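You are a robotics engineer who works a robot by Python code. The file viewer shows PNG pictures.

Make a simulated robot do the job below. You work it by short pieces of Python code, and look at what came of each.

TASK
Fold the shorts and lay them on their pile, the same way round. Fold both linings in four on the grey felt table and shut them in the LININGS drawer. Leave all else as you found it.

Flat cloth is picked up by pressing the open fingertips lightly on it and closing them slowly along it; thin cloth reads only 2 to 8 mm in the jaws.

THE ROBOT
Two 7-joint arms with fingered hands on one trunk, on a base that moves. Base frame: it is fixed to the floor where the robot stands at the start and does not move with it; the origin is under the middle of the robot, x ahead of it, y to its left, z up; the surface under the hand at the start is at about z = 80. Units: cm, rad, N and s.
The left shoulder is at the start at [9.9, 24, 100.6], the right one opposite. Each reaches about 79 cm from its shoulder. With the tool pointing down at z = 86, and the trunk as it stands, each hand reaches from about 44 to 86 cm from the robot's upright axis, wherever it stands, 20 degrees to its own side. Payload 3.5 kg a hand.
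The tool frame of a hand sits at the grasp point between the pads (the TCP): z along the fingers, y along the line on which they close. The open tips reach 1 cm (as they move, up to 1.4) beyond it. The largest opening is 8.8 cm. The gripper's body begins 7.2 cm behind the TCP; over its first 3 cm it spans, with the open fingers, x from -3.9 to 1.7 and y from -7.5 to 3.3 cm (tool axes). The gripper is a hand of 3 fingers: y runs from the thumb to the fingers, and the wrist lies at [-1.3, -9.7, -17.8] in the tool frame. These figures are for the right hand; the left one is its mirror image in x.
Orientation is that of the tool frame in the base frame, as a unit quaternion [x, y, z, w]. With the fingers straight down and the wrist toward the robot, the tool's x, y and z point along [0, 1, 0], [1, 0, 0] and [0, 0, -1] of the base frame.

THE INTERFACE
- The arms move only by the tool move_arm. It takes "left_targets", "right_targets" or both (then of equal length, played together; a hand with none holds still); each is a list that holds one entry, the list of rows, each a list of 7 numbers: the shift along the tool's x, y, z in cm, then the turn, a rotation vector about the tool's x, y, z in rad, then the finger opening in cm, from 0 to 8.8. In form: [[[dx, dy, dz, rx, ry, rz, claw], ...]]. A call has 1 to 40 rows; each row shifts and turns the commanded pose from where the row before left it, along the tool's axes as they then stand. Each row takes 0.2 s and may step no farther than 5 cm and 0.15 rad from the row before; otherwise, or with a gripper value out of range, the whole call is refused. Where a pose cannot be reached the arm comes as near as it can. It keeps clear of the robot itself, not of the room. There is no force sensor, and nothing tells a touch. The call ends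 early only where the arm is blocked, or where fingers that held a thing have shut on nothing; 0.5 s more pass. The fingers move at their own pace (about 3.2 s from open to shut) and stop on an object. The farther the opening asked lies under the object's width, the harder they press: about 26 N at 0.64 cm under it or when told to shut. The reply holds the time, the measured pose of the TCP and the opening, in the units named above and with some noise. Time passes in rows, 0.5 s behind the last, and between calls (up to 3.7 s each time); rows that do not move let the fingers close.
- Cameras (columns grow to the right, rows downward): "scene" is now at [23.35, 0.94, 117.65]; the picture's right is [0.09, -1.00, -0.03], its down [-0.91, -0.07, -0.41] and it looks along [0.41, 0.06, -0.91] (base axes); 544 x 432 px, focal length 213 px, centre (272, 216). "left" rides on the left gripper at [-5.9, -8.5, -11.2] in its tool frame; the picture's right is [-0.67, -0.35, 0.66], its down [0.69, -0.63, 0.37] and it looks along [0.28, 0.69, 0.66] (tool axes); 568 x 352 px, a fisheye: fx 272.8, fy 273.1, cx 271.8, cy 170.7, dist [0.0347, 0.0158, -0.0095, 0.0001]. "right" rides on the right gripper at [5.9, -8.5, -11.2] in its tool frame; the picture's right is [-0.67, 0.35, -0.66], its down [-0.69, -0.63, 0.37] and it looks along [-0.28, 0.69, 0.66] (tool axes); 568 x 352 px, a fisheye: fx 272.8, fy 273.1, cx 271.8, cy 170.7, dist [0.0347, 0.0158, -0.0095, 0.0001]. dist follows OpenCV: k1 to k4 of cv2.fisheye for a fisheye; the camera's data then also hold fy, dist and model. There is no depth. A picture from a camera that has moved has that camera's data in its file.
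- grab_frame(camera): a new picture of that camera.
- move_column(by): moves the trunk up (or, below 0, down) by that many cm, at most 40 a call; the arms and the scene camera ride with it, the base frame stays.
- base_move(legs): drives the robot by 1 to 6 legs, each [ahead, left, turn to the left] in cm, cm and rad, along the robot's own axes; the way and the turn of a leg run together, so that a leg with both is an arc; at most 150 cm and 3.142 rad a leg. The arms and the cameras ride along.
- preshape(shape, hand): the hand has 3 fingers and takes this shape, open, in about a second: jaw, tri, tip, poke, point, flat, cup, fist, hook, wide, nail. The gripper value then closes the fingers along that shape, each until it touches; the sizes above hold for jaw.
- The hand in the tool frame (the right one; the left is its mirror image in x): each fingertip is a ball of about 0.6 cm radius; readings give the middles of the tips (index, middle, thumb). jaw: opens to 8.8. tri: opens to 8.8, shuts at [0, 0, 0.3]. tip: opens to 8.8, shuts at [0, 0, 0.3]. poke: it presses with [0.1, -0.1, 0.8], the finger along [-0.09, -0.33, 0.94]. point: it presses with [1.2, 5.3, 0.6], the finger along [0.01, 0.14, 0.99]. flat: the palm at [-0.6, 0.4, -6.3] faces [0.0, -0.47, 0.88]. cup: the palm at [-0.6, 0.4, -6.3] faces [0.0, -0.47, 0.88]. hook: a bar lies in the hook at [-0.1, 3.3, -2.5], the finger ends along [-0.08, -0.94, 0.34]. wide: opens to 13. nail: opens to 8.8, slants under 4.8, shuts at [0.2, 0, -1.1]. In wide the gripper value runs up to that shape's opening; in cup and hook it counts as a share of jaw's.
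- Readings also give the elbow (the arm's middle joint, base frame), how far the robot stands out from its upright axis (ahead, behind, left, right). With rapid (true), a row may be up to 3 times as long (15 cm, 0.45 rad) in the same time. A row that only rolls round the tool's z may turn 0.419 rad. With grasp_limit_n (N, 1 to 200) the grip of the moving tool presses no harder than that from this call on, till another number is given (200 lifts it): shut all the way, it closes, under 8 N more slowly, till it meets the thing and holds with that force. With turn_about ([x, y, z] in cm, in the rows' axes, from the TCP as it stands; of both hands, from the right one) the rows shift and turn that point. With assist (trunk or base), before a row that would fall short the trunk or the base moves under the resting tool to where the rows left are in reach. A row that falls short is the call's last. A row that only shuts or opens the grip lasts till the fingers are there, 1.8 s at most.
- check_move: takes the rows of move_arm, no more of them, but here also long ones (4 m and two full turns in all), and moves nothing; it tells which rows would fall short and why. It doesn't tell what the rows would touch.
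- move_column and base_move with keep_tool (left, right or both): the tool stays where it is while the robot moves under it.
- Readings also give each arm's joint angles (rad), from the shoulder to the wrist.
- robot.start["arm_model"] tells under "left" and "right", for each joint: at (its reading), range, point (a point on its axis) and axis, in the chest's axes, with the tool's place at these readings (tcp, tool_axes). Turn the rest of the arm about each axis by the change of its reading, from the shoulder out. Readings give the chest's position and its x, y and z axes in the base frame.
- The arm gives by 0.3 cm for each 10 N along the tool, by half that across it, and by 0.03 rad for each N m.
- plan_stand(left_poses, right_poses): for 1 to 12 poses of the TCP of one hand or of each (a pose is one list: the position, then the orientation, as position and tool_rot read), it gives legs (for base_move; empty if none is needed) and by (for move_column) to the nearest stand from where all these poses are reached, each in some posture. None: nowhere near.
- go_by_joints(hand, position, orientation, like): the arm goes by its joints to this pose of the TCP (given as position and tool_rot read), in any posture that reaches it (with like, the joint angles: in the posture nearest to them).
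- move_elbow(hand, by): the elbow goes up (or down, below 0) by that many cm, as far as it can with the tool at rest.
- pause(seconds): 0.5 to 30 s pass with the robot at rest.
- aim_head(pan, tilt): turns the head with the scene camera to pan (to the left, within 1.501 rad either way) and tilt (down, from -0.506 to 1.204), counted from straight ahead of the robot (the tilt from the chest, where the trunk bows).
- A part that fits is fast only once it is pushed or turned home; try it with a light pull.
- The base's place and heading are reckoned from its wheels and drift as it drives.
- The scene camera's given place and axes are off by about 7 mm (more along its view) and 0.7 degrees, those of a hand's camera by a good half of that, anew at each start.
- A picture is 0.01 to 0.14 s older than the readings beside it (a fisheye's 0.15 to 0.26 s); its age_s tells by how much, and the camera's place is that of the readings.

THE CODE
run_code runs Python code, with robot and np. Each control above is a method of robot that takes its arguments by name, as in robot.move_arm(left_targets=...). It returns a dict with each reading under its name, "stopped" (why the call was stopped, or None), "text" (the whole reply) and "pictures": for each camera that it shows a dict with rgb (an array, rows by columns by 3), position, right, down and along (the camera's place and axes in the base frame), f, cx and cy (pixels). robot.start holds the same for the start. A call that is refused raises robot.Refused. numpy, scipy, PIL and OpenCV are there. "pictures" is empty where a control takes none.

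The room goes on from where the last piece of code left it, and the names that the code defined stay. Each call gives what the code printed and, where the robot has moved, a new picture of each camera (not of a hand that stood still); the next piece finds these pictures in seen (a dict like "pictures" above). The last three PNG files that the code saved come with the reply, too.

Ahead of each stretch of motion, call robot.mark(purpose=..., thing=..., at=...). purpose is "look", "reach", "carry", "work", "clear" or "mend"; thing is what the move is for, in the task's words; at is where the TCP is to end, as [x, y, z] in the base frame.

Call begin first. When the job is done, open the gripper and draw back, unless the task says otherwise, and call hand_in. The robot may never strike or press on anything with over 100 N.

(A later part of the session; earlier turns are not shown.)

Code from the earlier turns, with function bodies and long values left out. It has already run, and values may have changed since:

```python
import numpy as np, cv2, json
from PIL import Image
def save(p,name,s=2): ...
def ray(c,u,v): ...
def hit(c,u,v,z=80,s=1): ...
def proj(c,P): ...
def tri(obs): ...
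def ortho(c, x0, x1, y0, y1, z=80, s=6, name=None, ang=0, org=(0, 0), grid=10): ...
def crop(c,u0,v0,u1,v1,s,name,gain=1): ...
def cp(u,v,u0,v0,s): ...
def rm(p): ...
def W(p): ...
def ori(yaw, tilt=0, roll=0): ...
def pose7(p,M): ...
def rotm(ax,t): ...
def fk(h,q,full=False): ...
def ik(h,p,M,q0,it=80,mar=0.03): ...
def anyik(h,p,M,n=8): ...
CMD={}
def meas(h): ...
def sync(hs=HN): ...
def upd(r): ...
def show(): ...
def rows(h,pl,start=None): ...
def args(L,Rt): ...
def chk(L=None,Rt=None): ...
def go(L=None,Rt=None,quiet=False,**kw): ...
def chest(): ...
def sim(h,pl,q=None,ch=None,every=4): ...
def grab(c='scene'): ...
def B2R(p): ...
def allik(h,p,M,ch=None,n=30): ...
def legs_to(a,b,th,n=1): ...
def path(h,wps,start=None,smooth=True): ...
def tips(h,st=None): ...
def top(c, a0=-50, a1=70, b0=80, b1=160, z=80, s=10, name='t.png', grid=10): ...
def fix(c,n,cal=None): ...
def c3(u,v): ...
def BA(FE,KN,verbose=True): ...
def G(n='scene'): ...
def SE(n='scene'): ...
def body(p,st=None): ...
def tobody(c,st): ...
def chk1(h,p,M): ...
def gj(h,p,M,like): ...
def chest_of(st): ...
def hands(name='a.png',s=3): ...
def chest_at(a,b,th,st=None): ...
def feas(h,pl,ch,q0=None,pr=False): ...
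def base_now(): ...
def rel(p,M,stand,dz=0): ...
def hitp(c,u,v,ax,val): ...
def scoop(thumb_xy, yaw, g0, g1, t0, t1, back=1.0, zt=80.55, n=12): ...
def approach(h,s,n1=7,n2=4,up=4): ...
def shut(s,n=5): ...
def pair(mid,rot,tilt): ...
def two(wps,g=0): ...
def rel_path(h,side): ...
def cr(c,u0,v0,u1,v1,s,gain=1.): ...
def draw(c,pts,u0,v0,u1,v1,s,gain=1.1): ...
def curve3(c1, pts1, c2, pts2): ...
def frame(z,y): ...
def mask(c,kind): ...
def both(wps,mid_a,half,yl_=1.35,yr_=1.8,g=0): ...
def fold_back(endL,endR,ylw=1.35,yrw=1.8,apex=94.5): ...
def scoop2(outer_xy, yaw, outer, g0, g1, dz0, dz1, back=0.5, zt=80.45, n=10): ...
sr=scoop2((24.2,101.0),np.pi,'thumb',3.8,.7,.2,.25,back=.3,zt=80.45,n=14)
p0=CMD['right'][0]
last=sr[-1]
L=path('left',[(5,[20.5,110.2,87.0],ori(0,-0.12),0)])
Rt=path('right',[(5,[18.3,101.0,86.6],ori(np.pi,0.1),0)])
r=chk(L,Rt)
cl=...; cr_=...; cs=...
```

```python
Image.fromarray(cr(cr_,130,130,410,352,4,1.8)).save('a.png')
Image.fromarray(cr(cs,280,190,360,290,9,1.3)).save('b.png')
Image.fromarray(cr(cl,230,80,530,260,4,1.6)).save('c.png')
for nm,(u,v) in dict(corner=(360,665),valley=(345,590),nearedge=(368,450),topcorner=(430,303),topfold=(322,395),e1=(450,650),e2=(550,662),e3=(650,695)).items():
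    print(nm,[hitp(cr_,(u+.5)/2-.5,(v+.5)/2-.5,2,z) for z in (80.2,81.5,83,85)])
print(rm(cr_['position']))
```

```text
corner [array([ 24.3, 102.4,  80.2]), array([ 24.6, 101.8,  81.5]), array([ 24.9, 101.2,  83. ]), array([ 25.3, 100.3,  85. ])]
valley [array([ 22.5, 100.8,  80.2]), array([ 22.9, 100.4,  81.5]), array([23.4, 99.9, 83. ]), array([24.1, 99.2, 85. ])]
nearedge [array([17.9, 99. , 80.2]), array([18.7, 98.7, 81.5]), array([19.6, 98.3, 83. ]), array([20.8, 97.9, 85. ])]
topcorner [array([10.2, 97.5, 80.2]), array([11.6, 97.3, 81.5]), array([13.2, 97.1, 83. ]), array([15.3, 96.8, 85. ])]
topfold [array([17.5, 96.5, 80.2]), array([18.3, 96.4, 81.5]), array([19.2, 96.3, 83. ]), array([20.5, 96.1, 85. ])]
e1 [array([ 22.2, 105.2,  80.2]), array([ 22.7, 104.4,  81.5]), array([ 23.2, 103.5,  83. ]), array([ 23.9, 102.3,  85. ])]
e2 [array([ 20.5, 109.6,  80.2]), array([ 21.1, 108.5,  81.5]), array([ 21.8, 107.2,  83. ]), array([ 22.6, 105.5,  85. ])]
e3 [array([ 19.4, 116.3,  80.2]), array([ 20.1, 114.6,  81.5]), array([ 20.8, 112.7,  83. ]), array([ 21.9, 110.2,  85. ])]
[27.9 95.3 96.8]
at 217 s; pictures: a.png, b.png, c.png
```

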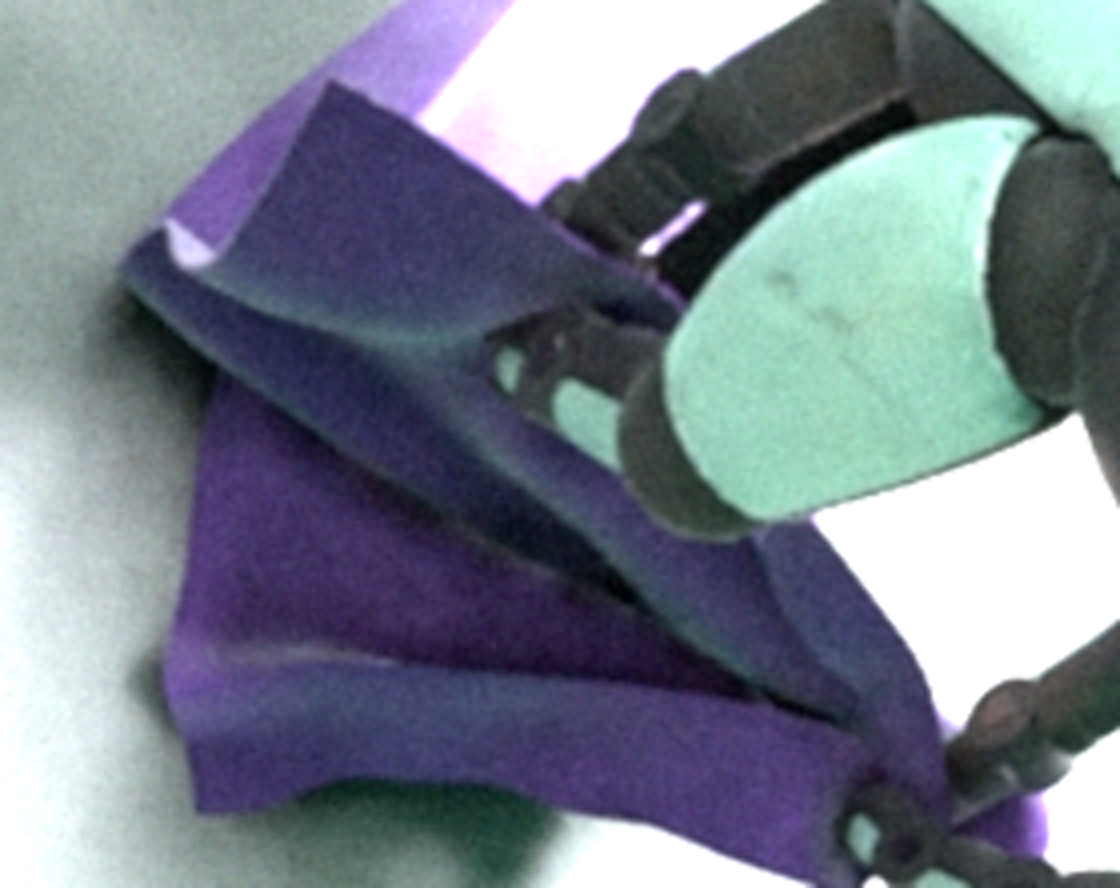

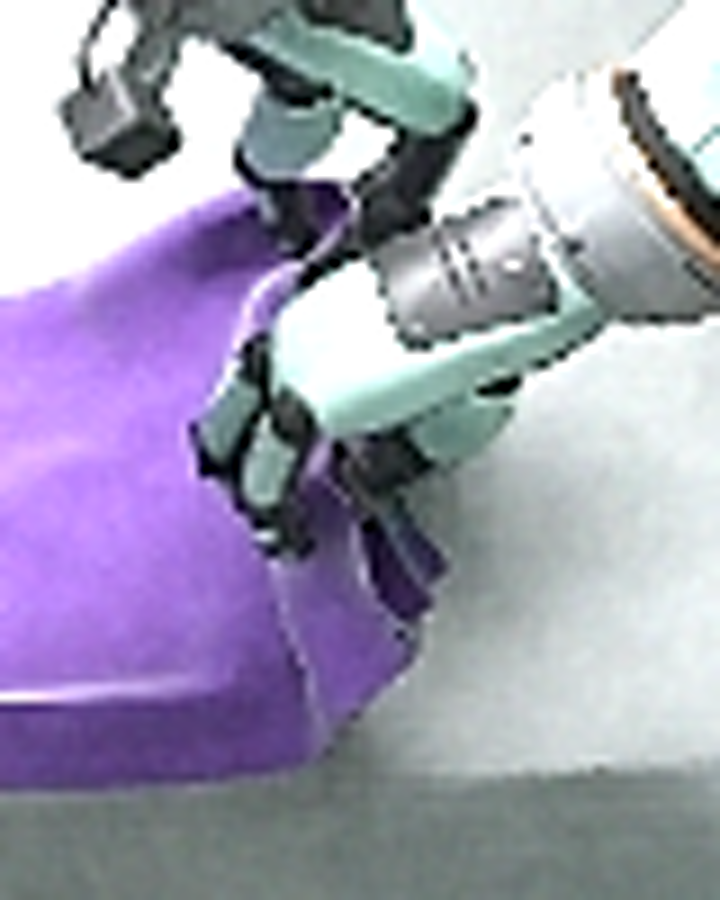

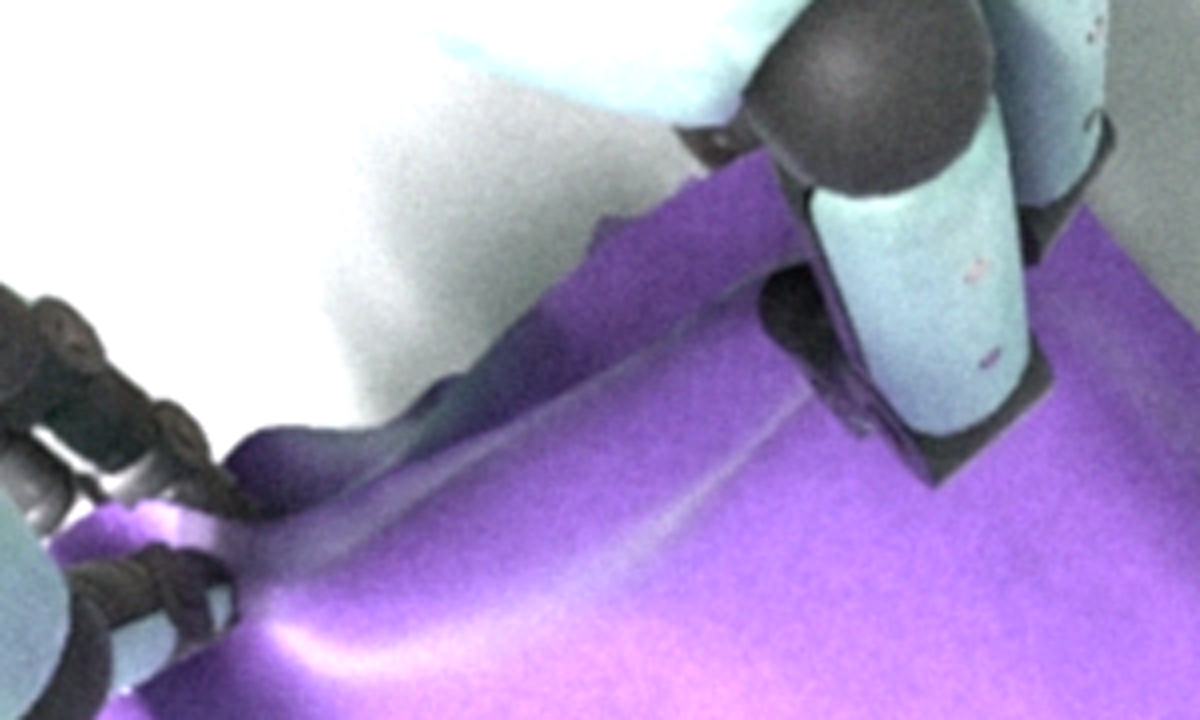

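```python
Rt=path('right',[(3,[20.4,101.8,84.4],ori(np.pi,0.1),0),(9,[23.0,102.4,84.6],ori(np.pi,0.05),5.2),(2,None,None,5.2)])
r=chk(None,Rt)
if 'every row' in r['text']:
    robot.mark(purpose='mend',thing='purple lining',at=list(W([22.5,102.5,81])))
    go(None,Rt)
    cs=G('scene'); cl=G('left'); cr_=G('right')
    Image.fromarray(cr(cr_,130,110,430,352,4,1.8)).save('a.png')
    Image.fromarray(cr(cs,270,190,370,300,8,1.3)).save('b.png')
    Image.fromarray(cr(cl,230,60,560,260,4,1.6)).save('c.png')
```

```text
right_targets 14 maxstep 1.33 0.006
every row is in reach
right fingertips at the last pose, as now bent (base frame): [[59.1, 85.8, 84.4], [59.9, 87.2, 84.4], [59.8, 86.1, 84.7]]
t 219.6 stopped None base [ 0.9 60.7] 1.423 out [58.0, 26.0, 30.0, 52.0] trunk [-21.5, 23.9] chest [  1.7  62.4 113.8]
left [ 20.41 110.23  87.12] cmd [ 20.5 110.2  87. ] z [-0.12 -0.   -0.99] y [ 0.99 -0.   -0.12] gap 0.25 q [1.408, 0.236, -1.044, 1.134, 1.731, -1.346, 0.019] elb [-13.4  99.5 105.5]
right [ 23.02 102.4   84.5 ] cmd [ 23.  102.4  84.6] z [-0.05 -0.   -1.  ] y [-1.   -0.    0.05] gap 5.21 q [1.096, 1.11, -1.131, 1.775, 2.262, -1.129, -0.77] elb [ 50.4  80.9 108. ]
at 220 s; pictures: scene, right, a.png, b.png, c.png
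```

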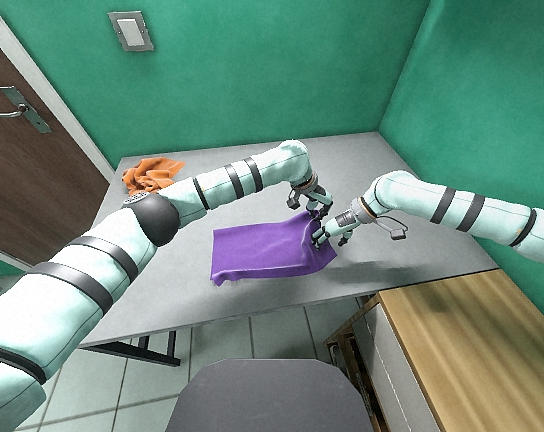

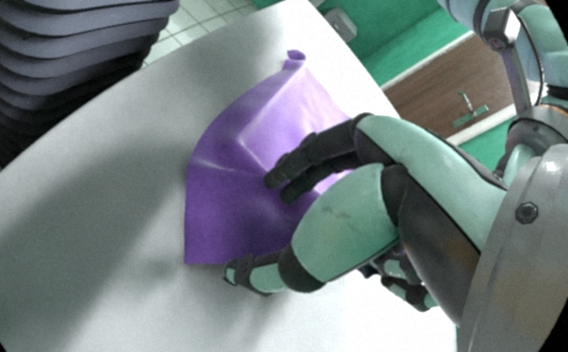

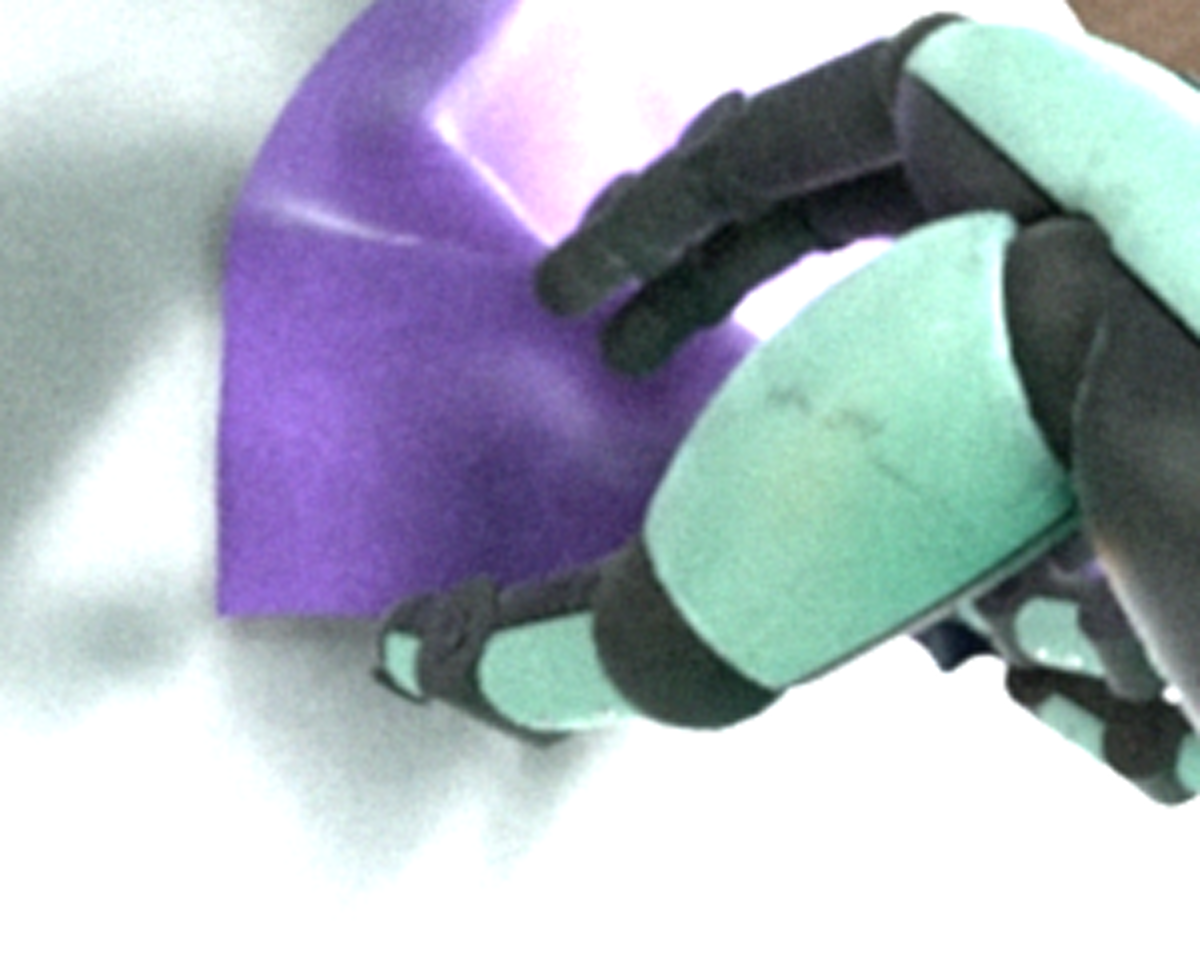

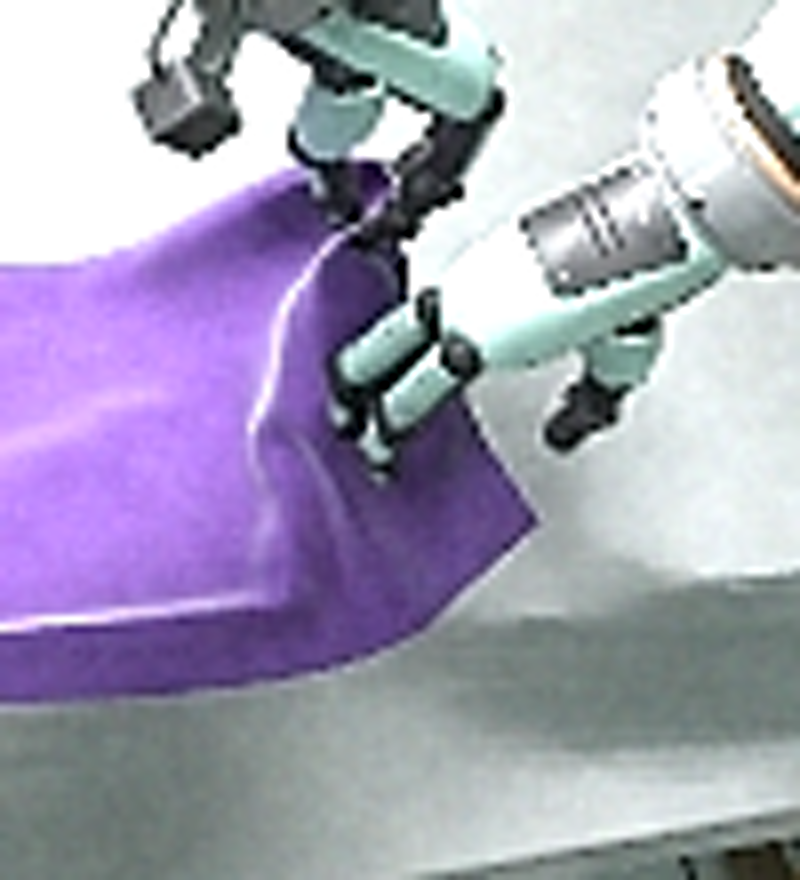

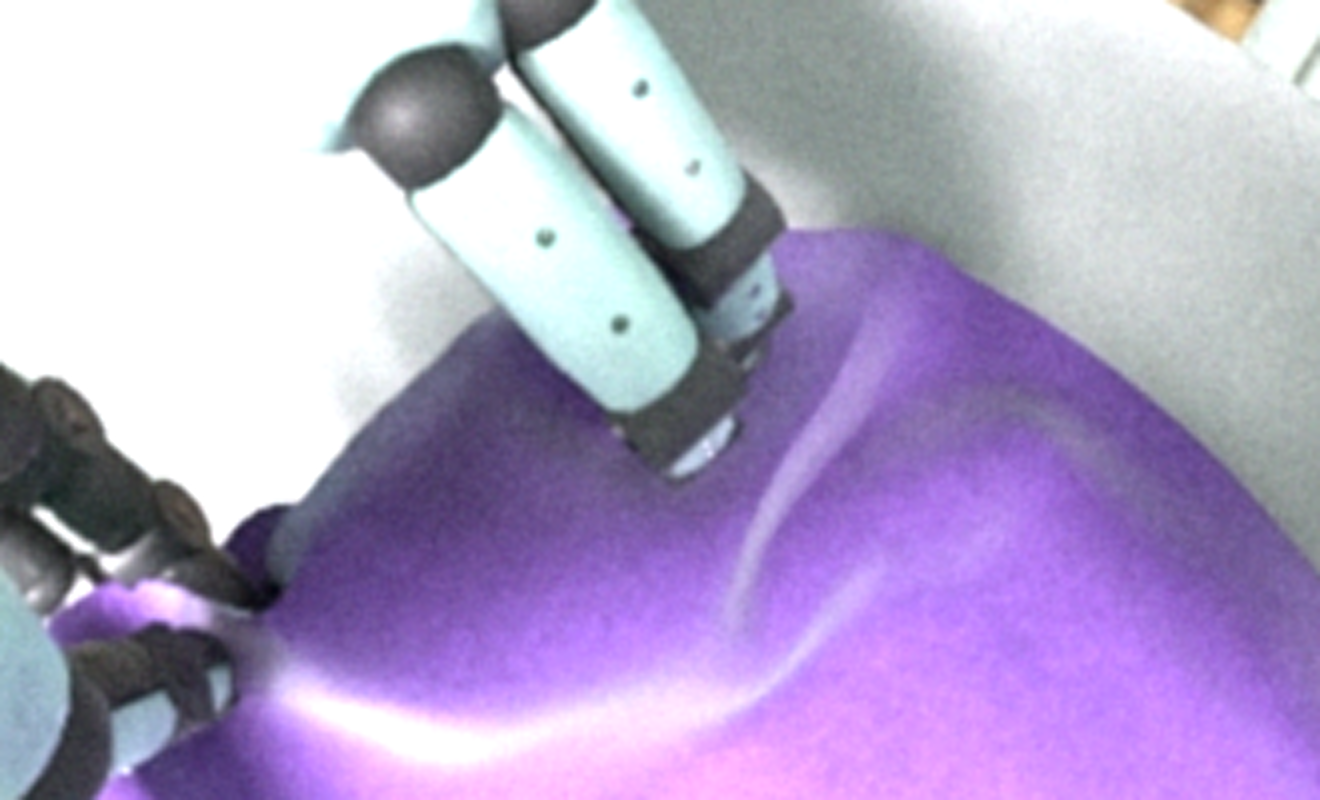

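```python
X,e=tri([(cr_,*cp(218,615,130,110,4)),(cs,*cp(538,520,270,190,8))]);print(rm(X),e)
for (u,v) in [(538,520),(500,460),(465,400),(405,300),(400,265),(430,620),(340,668)]:
    print((u,v),[hitp(cs,*cp(u,v,270,190,8),2,z) for z in (80.3,82,84)])
for (u,v) in [(218,615),(380,615),(225,300),(240,190)]:
    print((u,v),[hitp(cr_,*cp(u,v,130,110,4),2,z) for z in (80.3,82,84)])
for (u,v) in [(490,315),(400,385),(300,505),(620,220),(880,230)]:
    print((u,v),[hitp(cl,*cp(u,v,230,60,4),2,z) for z in (80.3,82,84,86)])
print([rm(t) for t in tips('right')],[rm(t) for t in tips('left')])
```

```text
[ 25.8 101.5  79.8] [array([2. , 0.7]), array([0.2, 0.4])]
(538, 520) [array([ 25.6, 101.3,  80.3]), array([ 25. , 100.5,  82. ]), array([24.2, 99.5, 84. ])]
(500, 460) [array([ 25.1, 103.8,  80.3]), array([ 24.4, 102.9,  82. ]), array([ 23.6, 101.9,  84. ])]
(465, 400) [array([ 24.6, 106.5,  80.3]), array([ 23.9, 105.5,  82. ]), array([ 23.2, 104.3,  84. ])]
(405, 300) [array([ 23.6, 111.1,  80.3]), array([ 23., 110.,  82.]), array([ 22.3, 108.6,  84. ])]
(400, 265) [array([ 23.9, 112.8,  80.3]), array([ 23.2, 111.6,  82. ]), array([ 22.5, 110.2,  84. ])]
(430, 620) [array([20.9, 98.2, 80.3]), array([20.3, 97.5, 82. ]), array([19.7, 96.6, 84. ])]
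(340, 668) [array([17.5, 97. , 80.3]), array([17. , 96.3, 82. ]), array([16.5, 95.5, 84. ])]
(218, 615) [array([ 26.1, 101.2,  80.3]), array([ 26.8, 100.7,  82. ]), array([ 27.6, 100. ,  84. ])]
(380, 615) [array([ 24.4, 103.5,  80.3]), array([ 25.3, 102.7,  82. ]), array([ 26.3, 101.8,  84. ])]
(225, 300) [array([21.8, 98.4, 80.3]), array([23. , 98.2, 82. ]), array([24.4, 98. , 84. ])]
(240, 190) [array([19.9, 97.4, 80.3]), array([21.3, 97.3, 82. ]), array([22.9, 97.2, 84. ])]
(490, 315) [array([ 25.4, 104.1,  80.3]), array([ 24.3, 104.1,  82. ]), array([ 23. , 104.1,  84. ]), array([ 21.8, 104.1,  86. ])]
(400, 385) [array([ 25.7, 106.4,  80.3]), array([ 24.6, 106.3,  82. ]), array([ 23.3, 106. ,  84. ]), array([ 22. , 105.8,  86. ])]
(300, 505) [array([ 25.3, 109.7,  80.3]), array([ 24.2, 109.2,  82. ]), array([ 23. , 108.6,  84. ]), array([ 21.7, 108.1,  86. ])]
(620, 220) [array([ 24.8, 100.9,  80.3]), array([ 23.8, 101.2,  82. ]), array([ 22.6, 101.6,  84. ]), array([ 21.4, 101.9,  86. ])]
(880, 230) [array([20.7, 97.8, 80.3]), array([20.1, 98.4, 82. ]), array([19.3, 99.1, 84. ]), array([18.5, 99.7, 86. ])]
[array([ 19.9, 101.9,  84.3]), array([ 19.8, 103.5,  84.5]), array([ 26.2, 102.4,  84. ])] [array([ 21. , 109.5,  86.8]), array([ 20.9, 111.1,  86.9]), array([ 20.3, 110.4,  87.1])]
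at 220 s; pictures: none, as the robot has not moved
```

```python
s=scoop2((25.9,103.8),np.pi,'thumb',5.2,0.5,0.45,0.1,back=1.9,zt=80.68,n=9)
Rt=path('right',[(5,s[0][0],s[0][1],5.2)])+s[1:]+shut(s,4)
r=chk(None,Rt);print(s[-1][0])
if 'every row' in r['text']:
    go(None,Rt)
    cs=G('scene'); cl=G('left'); cr_=G('right')
    Image.fromarray(cr(cr_,130,110,430,352,4,1.8)).save('a.png')
    Image.fromarray(cr(cs,270,190,370,300,8,1.3)).save('b.png')
    Image.fromarray(cr(cl,230,60,560,260,4,1.6)).save('c.png')
```

```text
right_targets 18 maxstep 1.0 0.004
every row is in reach
right fingertips at the last pose, as now bent (base frame): [[56.7, 88.5, 80.7], [57.1, 89.9, 80.9], [62.7, 86.6, 80.5]]
[ 22.2535728 103.8        80.9795915]
t 224.6 stopped None base [ 0.9 60.7] 1.423 out [58.0, 26.0, 30.0, 50.0] trunk [-21.5, 23.9] chest [  1.6  62.4 113.8]
left [ 20.39 110.21  87.12] cmd [ 20.5 110.2  87. ] z [-0.12 -0.   -0.99] y [ 0.99 -0.   -0.12] gap 0.23 q [1.407, 0.234, -1.044, 1.131, 1.73, -1.344, 0.016] elb [-13.4  99.5 105.6]
right [ 22.2  103.86  81.1 ] cmd [ 22.25 103.8   80.98] z [-0.06 -0.   -1.  ] y [-1.   -0.    0.06] gap 0.89 q [1.079, 1.016, -1.166, 1.655, 2.243, -1.103, -0.845] elb [ 48.8  82.2 105.9]
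at 225 s; pictures: scene, right, a.png, b.png, c.png
```

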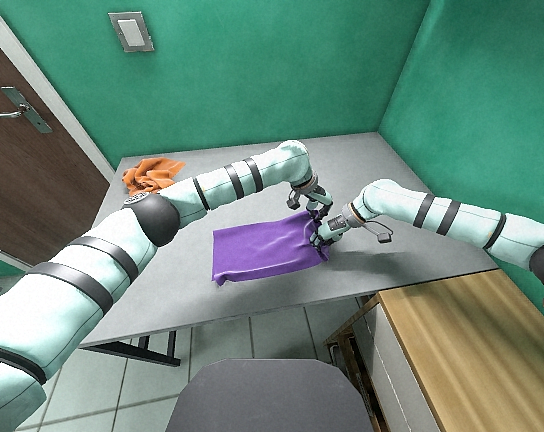

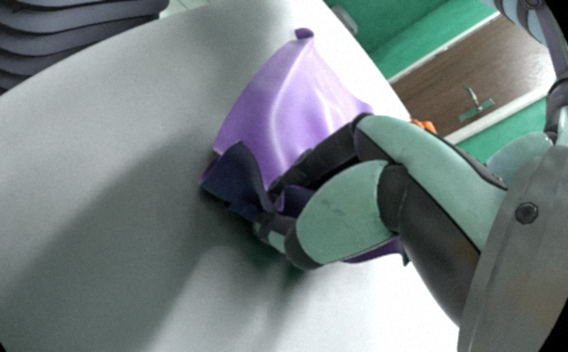

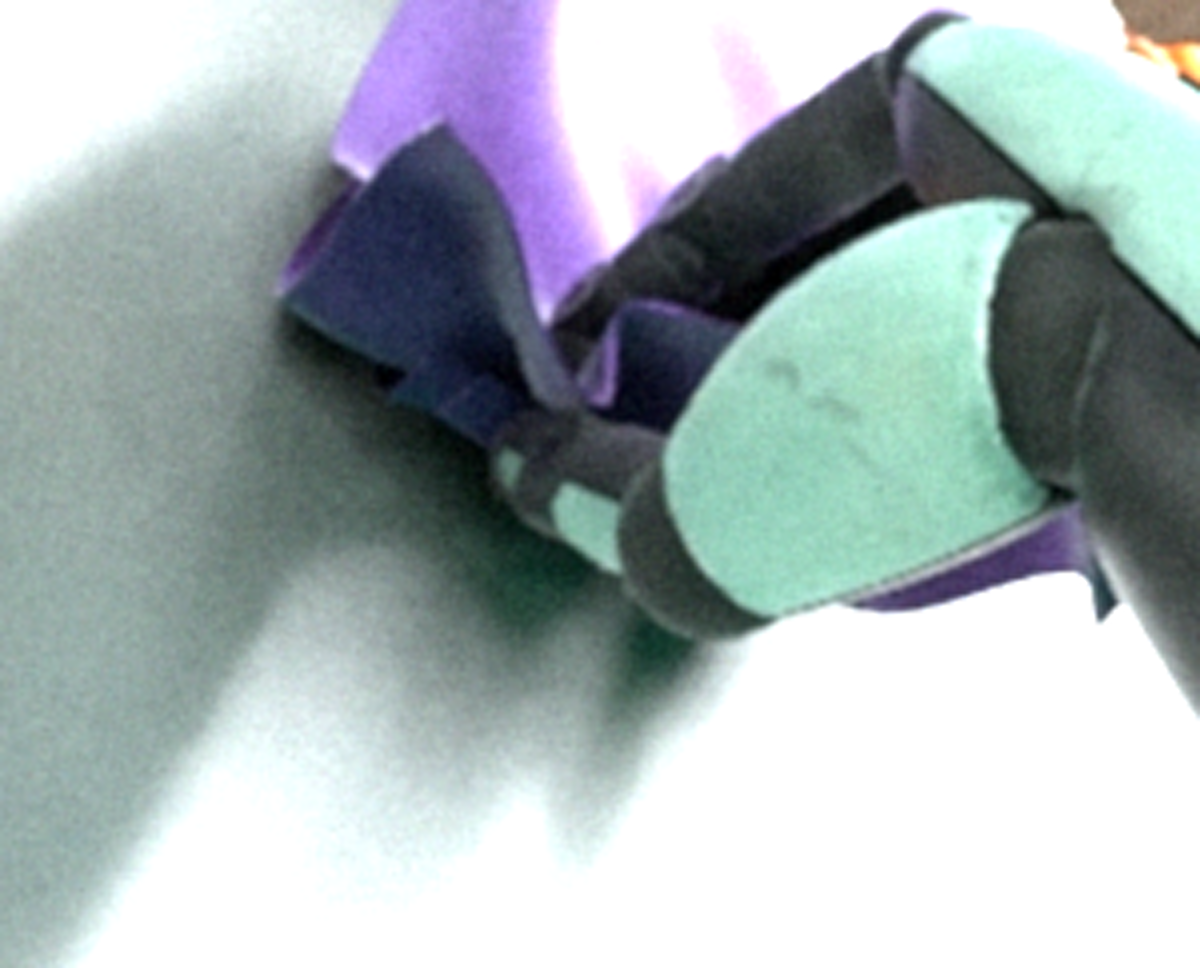

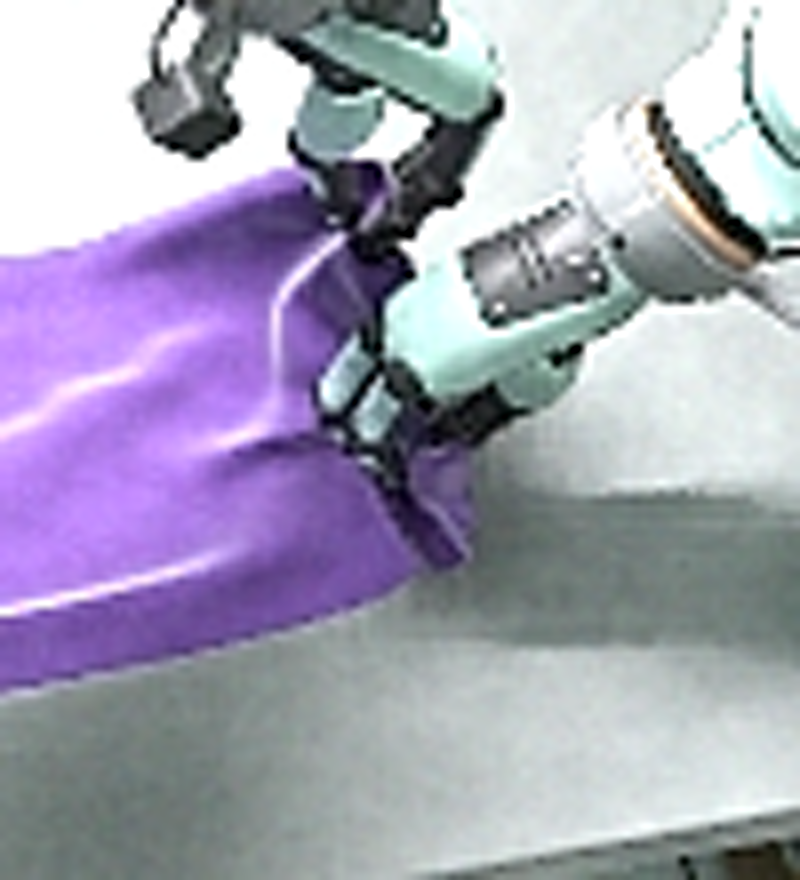

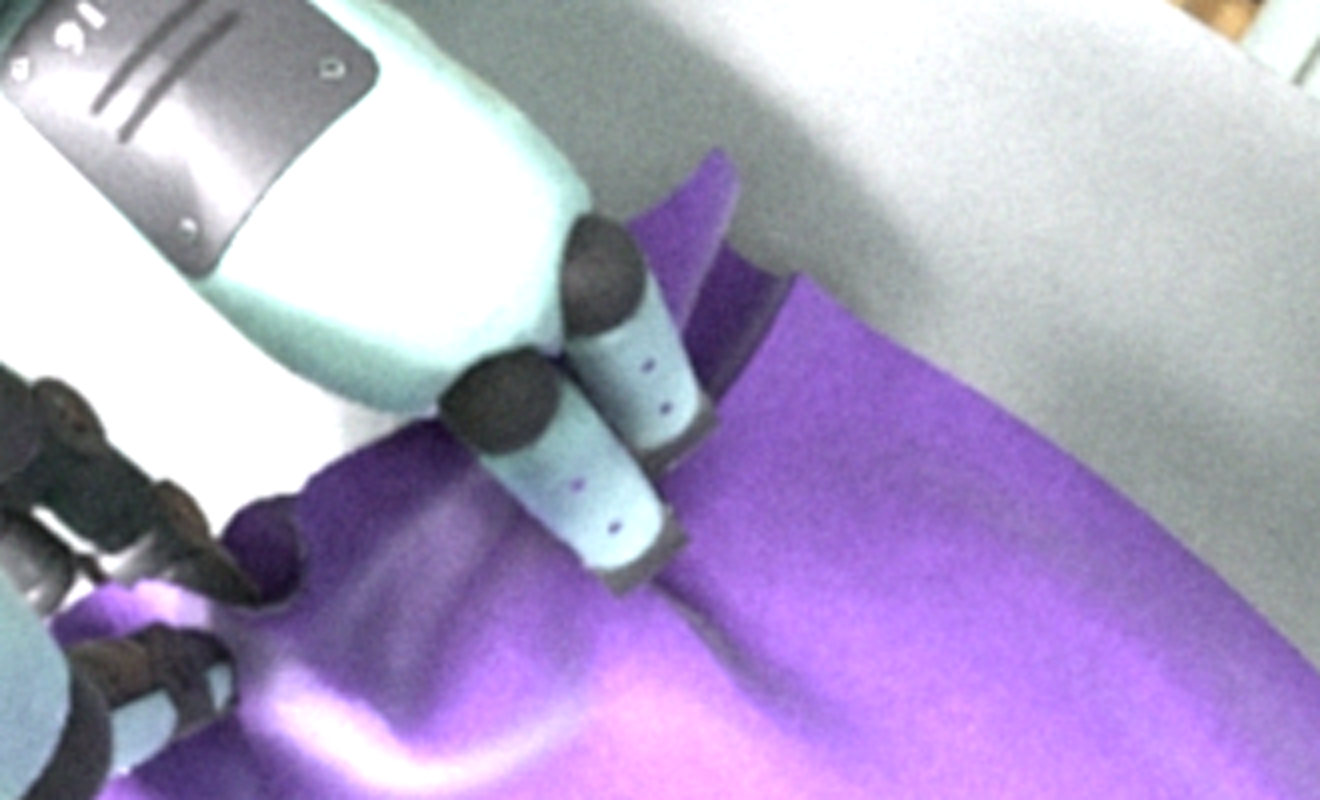

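```python
L=path('left',[(4,[19.5,110.2,88.0],ori(0,-0.1),0),(5,[11.5,110.3,92.5],ori(0,0.05),0)])
Rt=path('right',[(4,[19.0,102.2,86.5],ori(np.pi,0.05),0),(5,[11.0,101.2,91.0],ori(np.pi,-0.05),0)])
r=chk(L,Rt)
if 'every row' in r['text']:
    robot.mark(purpose='work',thing='purple lining',at=list(W([-5,105,82])))
    go(L,Rt)
    cs=G('scene'); cl=G('left'); cr_=G('right')
    save(cs,'s.png',2); save(cl,'l.png',2); Image.fromarray(cr(cr_,0,0,568,352,2,1.5)).save('r.png')
```

```text
left_targets 9 maxstep 2.46 0.03
right_targets 9 maxstep 2.28 0.02
every row is in reach
left fingertips at the last pose, as now bent (base frame): [[52.6, 96.9, 92.3], [53.0, 98.5, 92.4], [52.1, 98.0, 92.6]]
right fingertips at the last pose, as now bent (base frame): [[47.4, 89.7, 90.7], [47.8, 90.9, 90.7], [48.6, 89.6, 91.1]]
t 227.6 stopped None base [ 0.9 60.7] 1.423 out [56.0, 26.0, 39.0, 45.0] trunk [-21.5, 23.9] chest [  1.6  62.4 113.8]
left [ 11.34 110.3   92.59] cmd [ 11.5 110.3  92.5] z [ 0.05  0.   -1.  ] y [ 1.   -0.    0.05] gap 0.23 q [1.278, 0.607, -0.932, 1.581, 1.826, -1.297, 0.028] elb [-25.4 100.1 105.6]
right [ 10.92 101.2   90.95] cmd [ 11.  101.2  91. ] z [ 0.05  0.   -1.  ] y [-1.    0.   -0.05] gap 0.7 q [1.424, 0.909, -1.271, 1.927, 2.037, -1.114, -0.204] elb [ 44.5  88.1 112.2]
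at 228 s; pictures: scene, right, left, s.png, l.png, r.png
```

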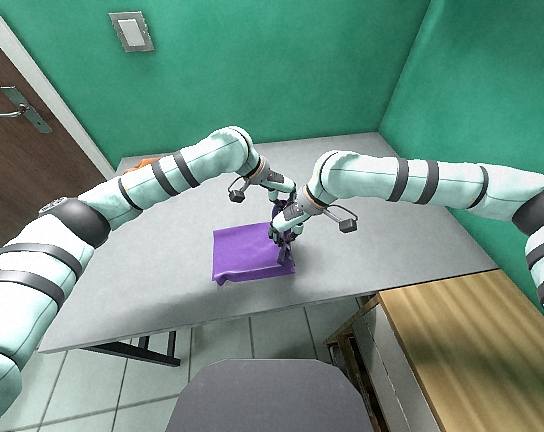

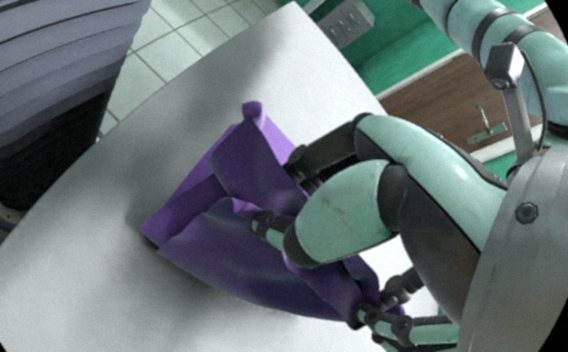

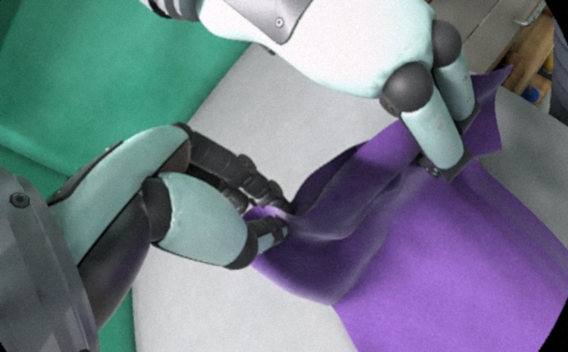

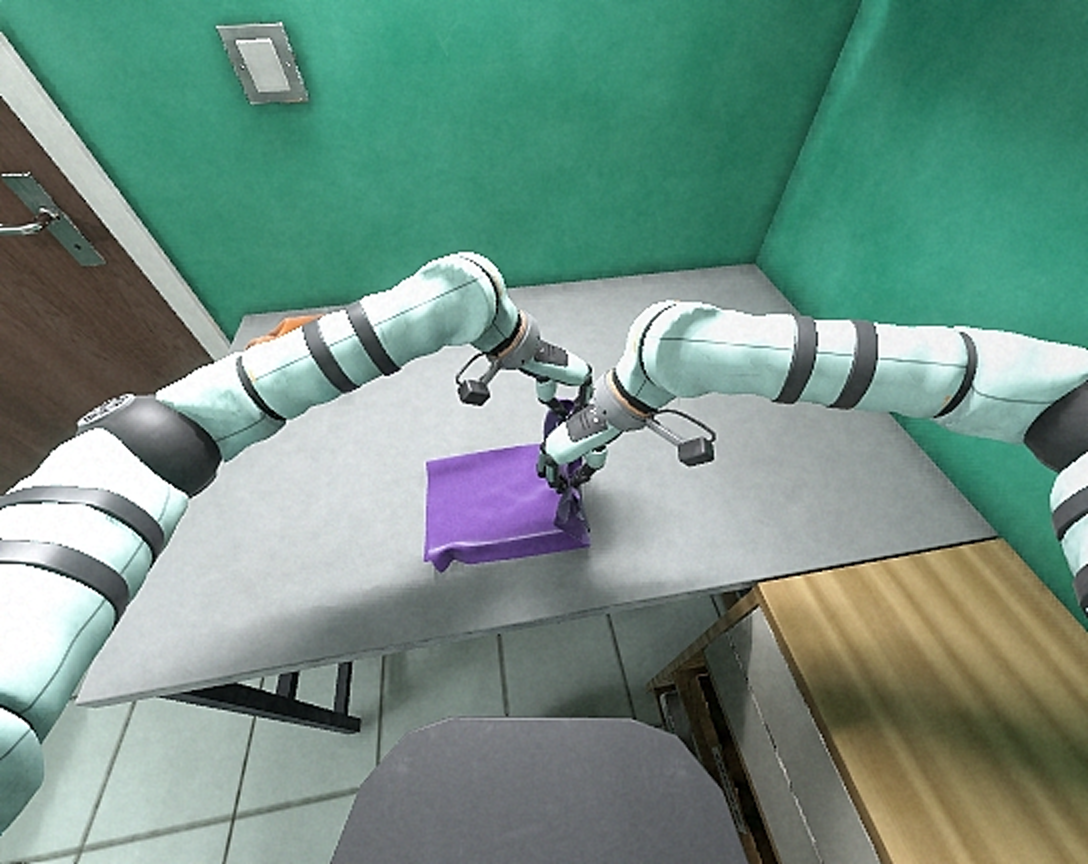

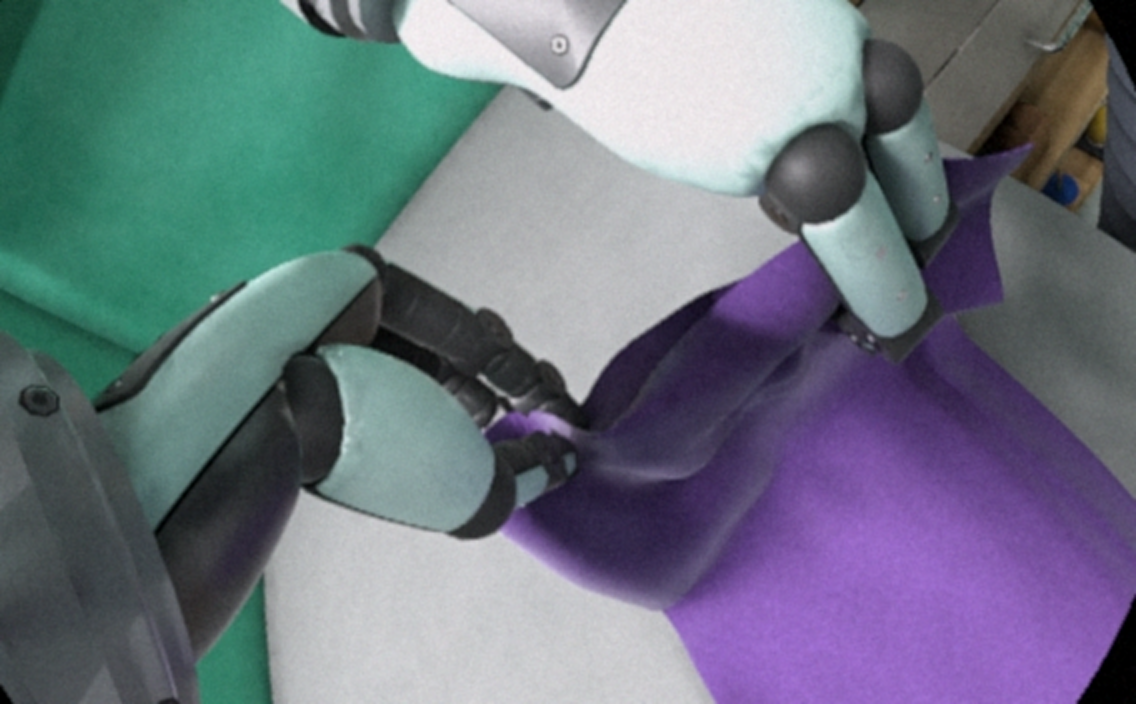

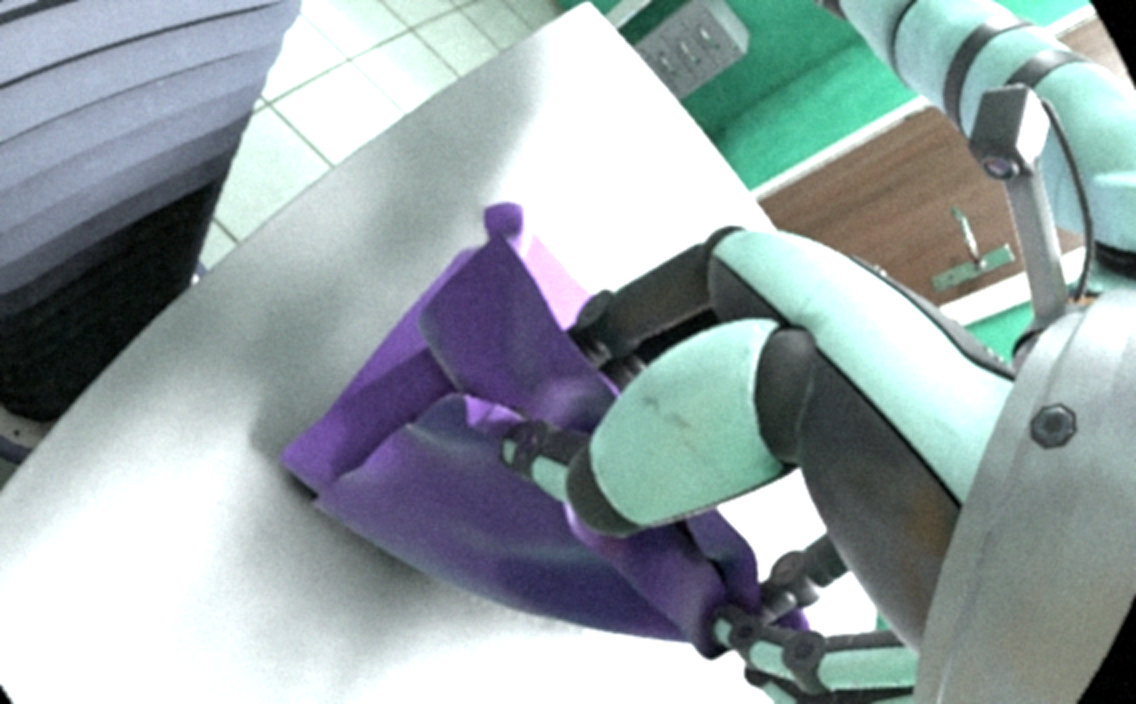

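```python
L=path('left',[(4,[2.5,110.5,90.5],ori(0,0.2),0),(5,[-5.8,110.7,83.2],ori(0,0.3),0)])
Rt=path('right',[(4,[3.0,101.2,89.3],ori(np.pi,-0.2),0),(5,[-4.3,101.3,83.2],ori(np.pi,-0.3),0)])
r=chk(L,Rt)
if 'every row' in r['text']:
    go(L,Rt)
    cs=G('scene'); cl=G('left'); cr_=G('right')
    Image.fromarray(cr(cs,170,170,330,310,6,1.1)).save('s.png'); save(cl,'l.png',2); Image.fromarray(cr(cr_,0,0,568,352,2,1.3)).save('r.png')
```

```text
left_targets 9 maxstep 2.75 0.038
right_targets 9 maxstep 2.42 0.038
every row is in reach
left fingertips at the last pose, as now bent (base frame): [[36.8, 103.9, 83.2], [37.2, 105.4, 83.2], [36.3, 104.9, 83.2]]
right fingertips at the last pose, as now bent (base frame): [[33.3, 95.2, 82.6], [33.7, 96.5, 82.6], [34.3, 95.3, 83.3]]
t 230.9 stopped None base [ 0.9 60.7] 1.423 out [53.0, 26.0, 52.0, 30.0] trunk [-21.5, 23.9] chest [  1.4  62.4 113.9]
left [ -5.84 110.79  83.27] cmd [ -5.8 110.7  83.2] z [ 0.3  -0.   -0.96] y [0.96 0.   0.3 ] gap 0.23 q [0.696, 0.894, -0.616, 1.658, 2.093, -1.15, -0.689] elb [-39.   89.8  98.1]
right [ -4.36 101.32  83.03] cmd [ -4.3 101.3  83.2] z [ 0.3   0.   -0.95] y [-0.95 -0.   -0.3 ] gap 0.68 q [1.593, 0.279, -1.504, 1.489, 1.834, -1.164, 0.115] elb [ 26.4  94.5 110.3]
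at 231 s; pictures: scene, right, left, s.png, l.png, r.png
```

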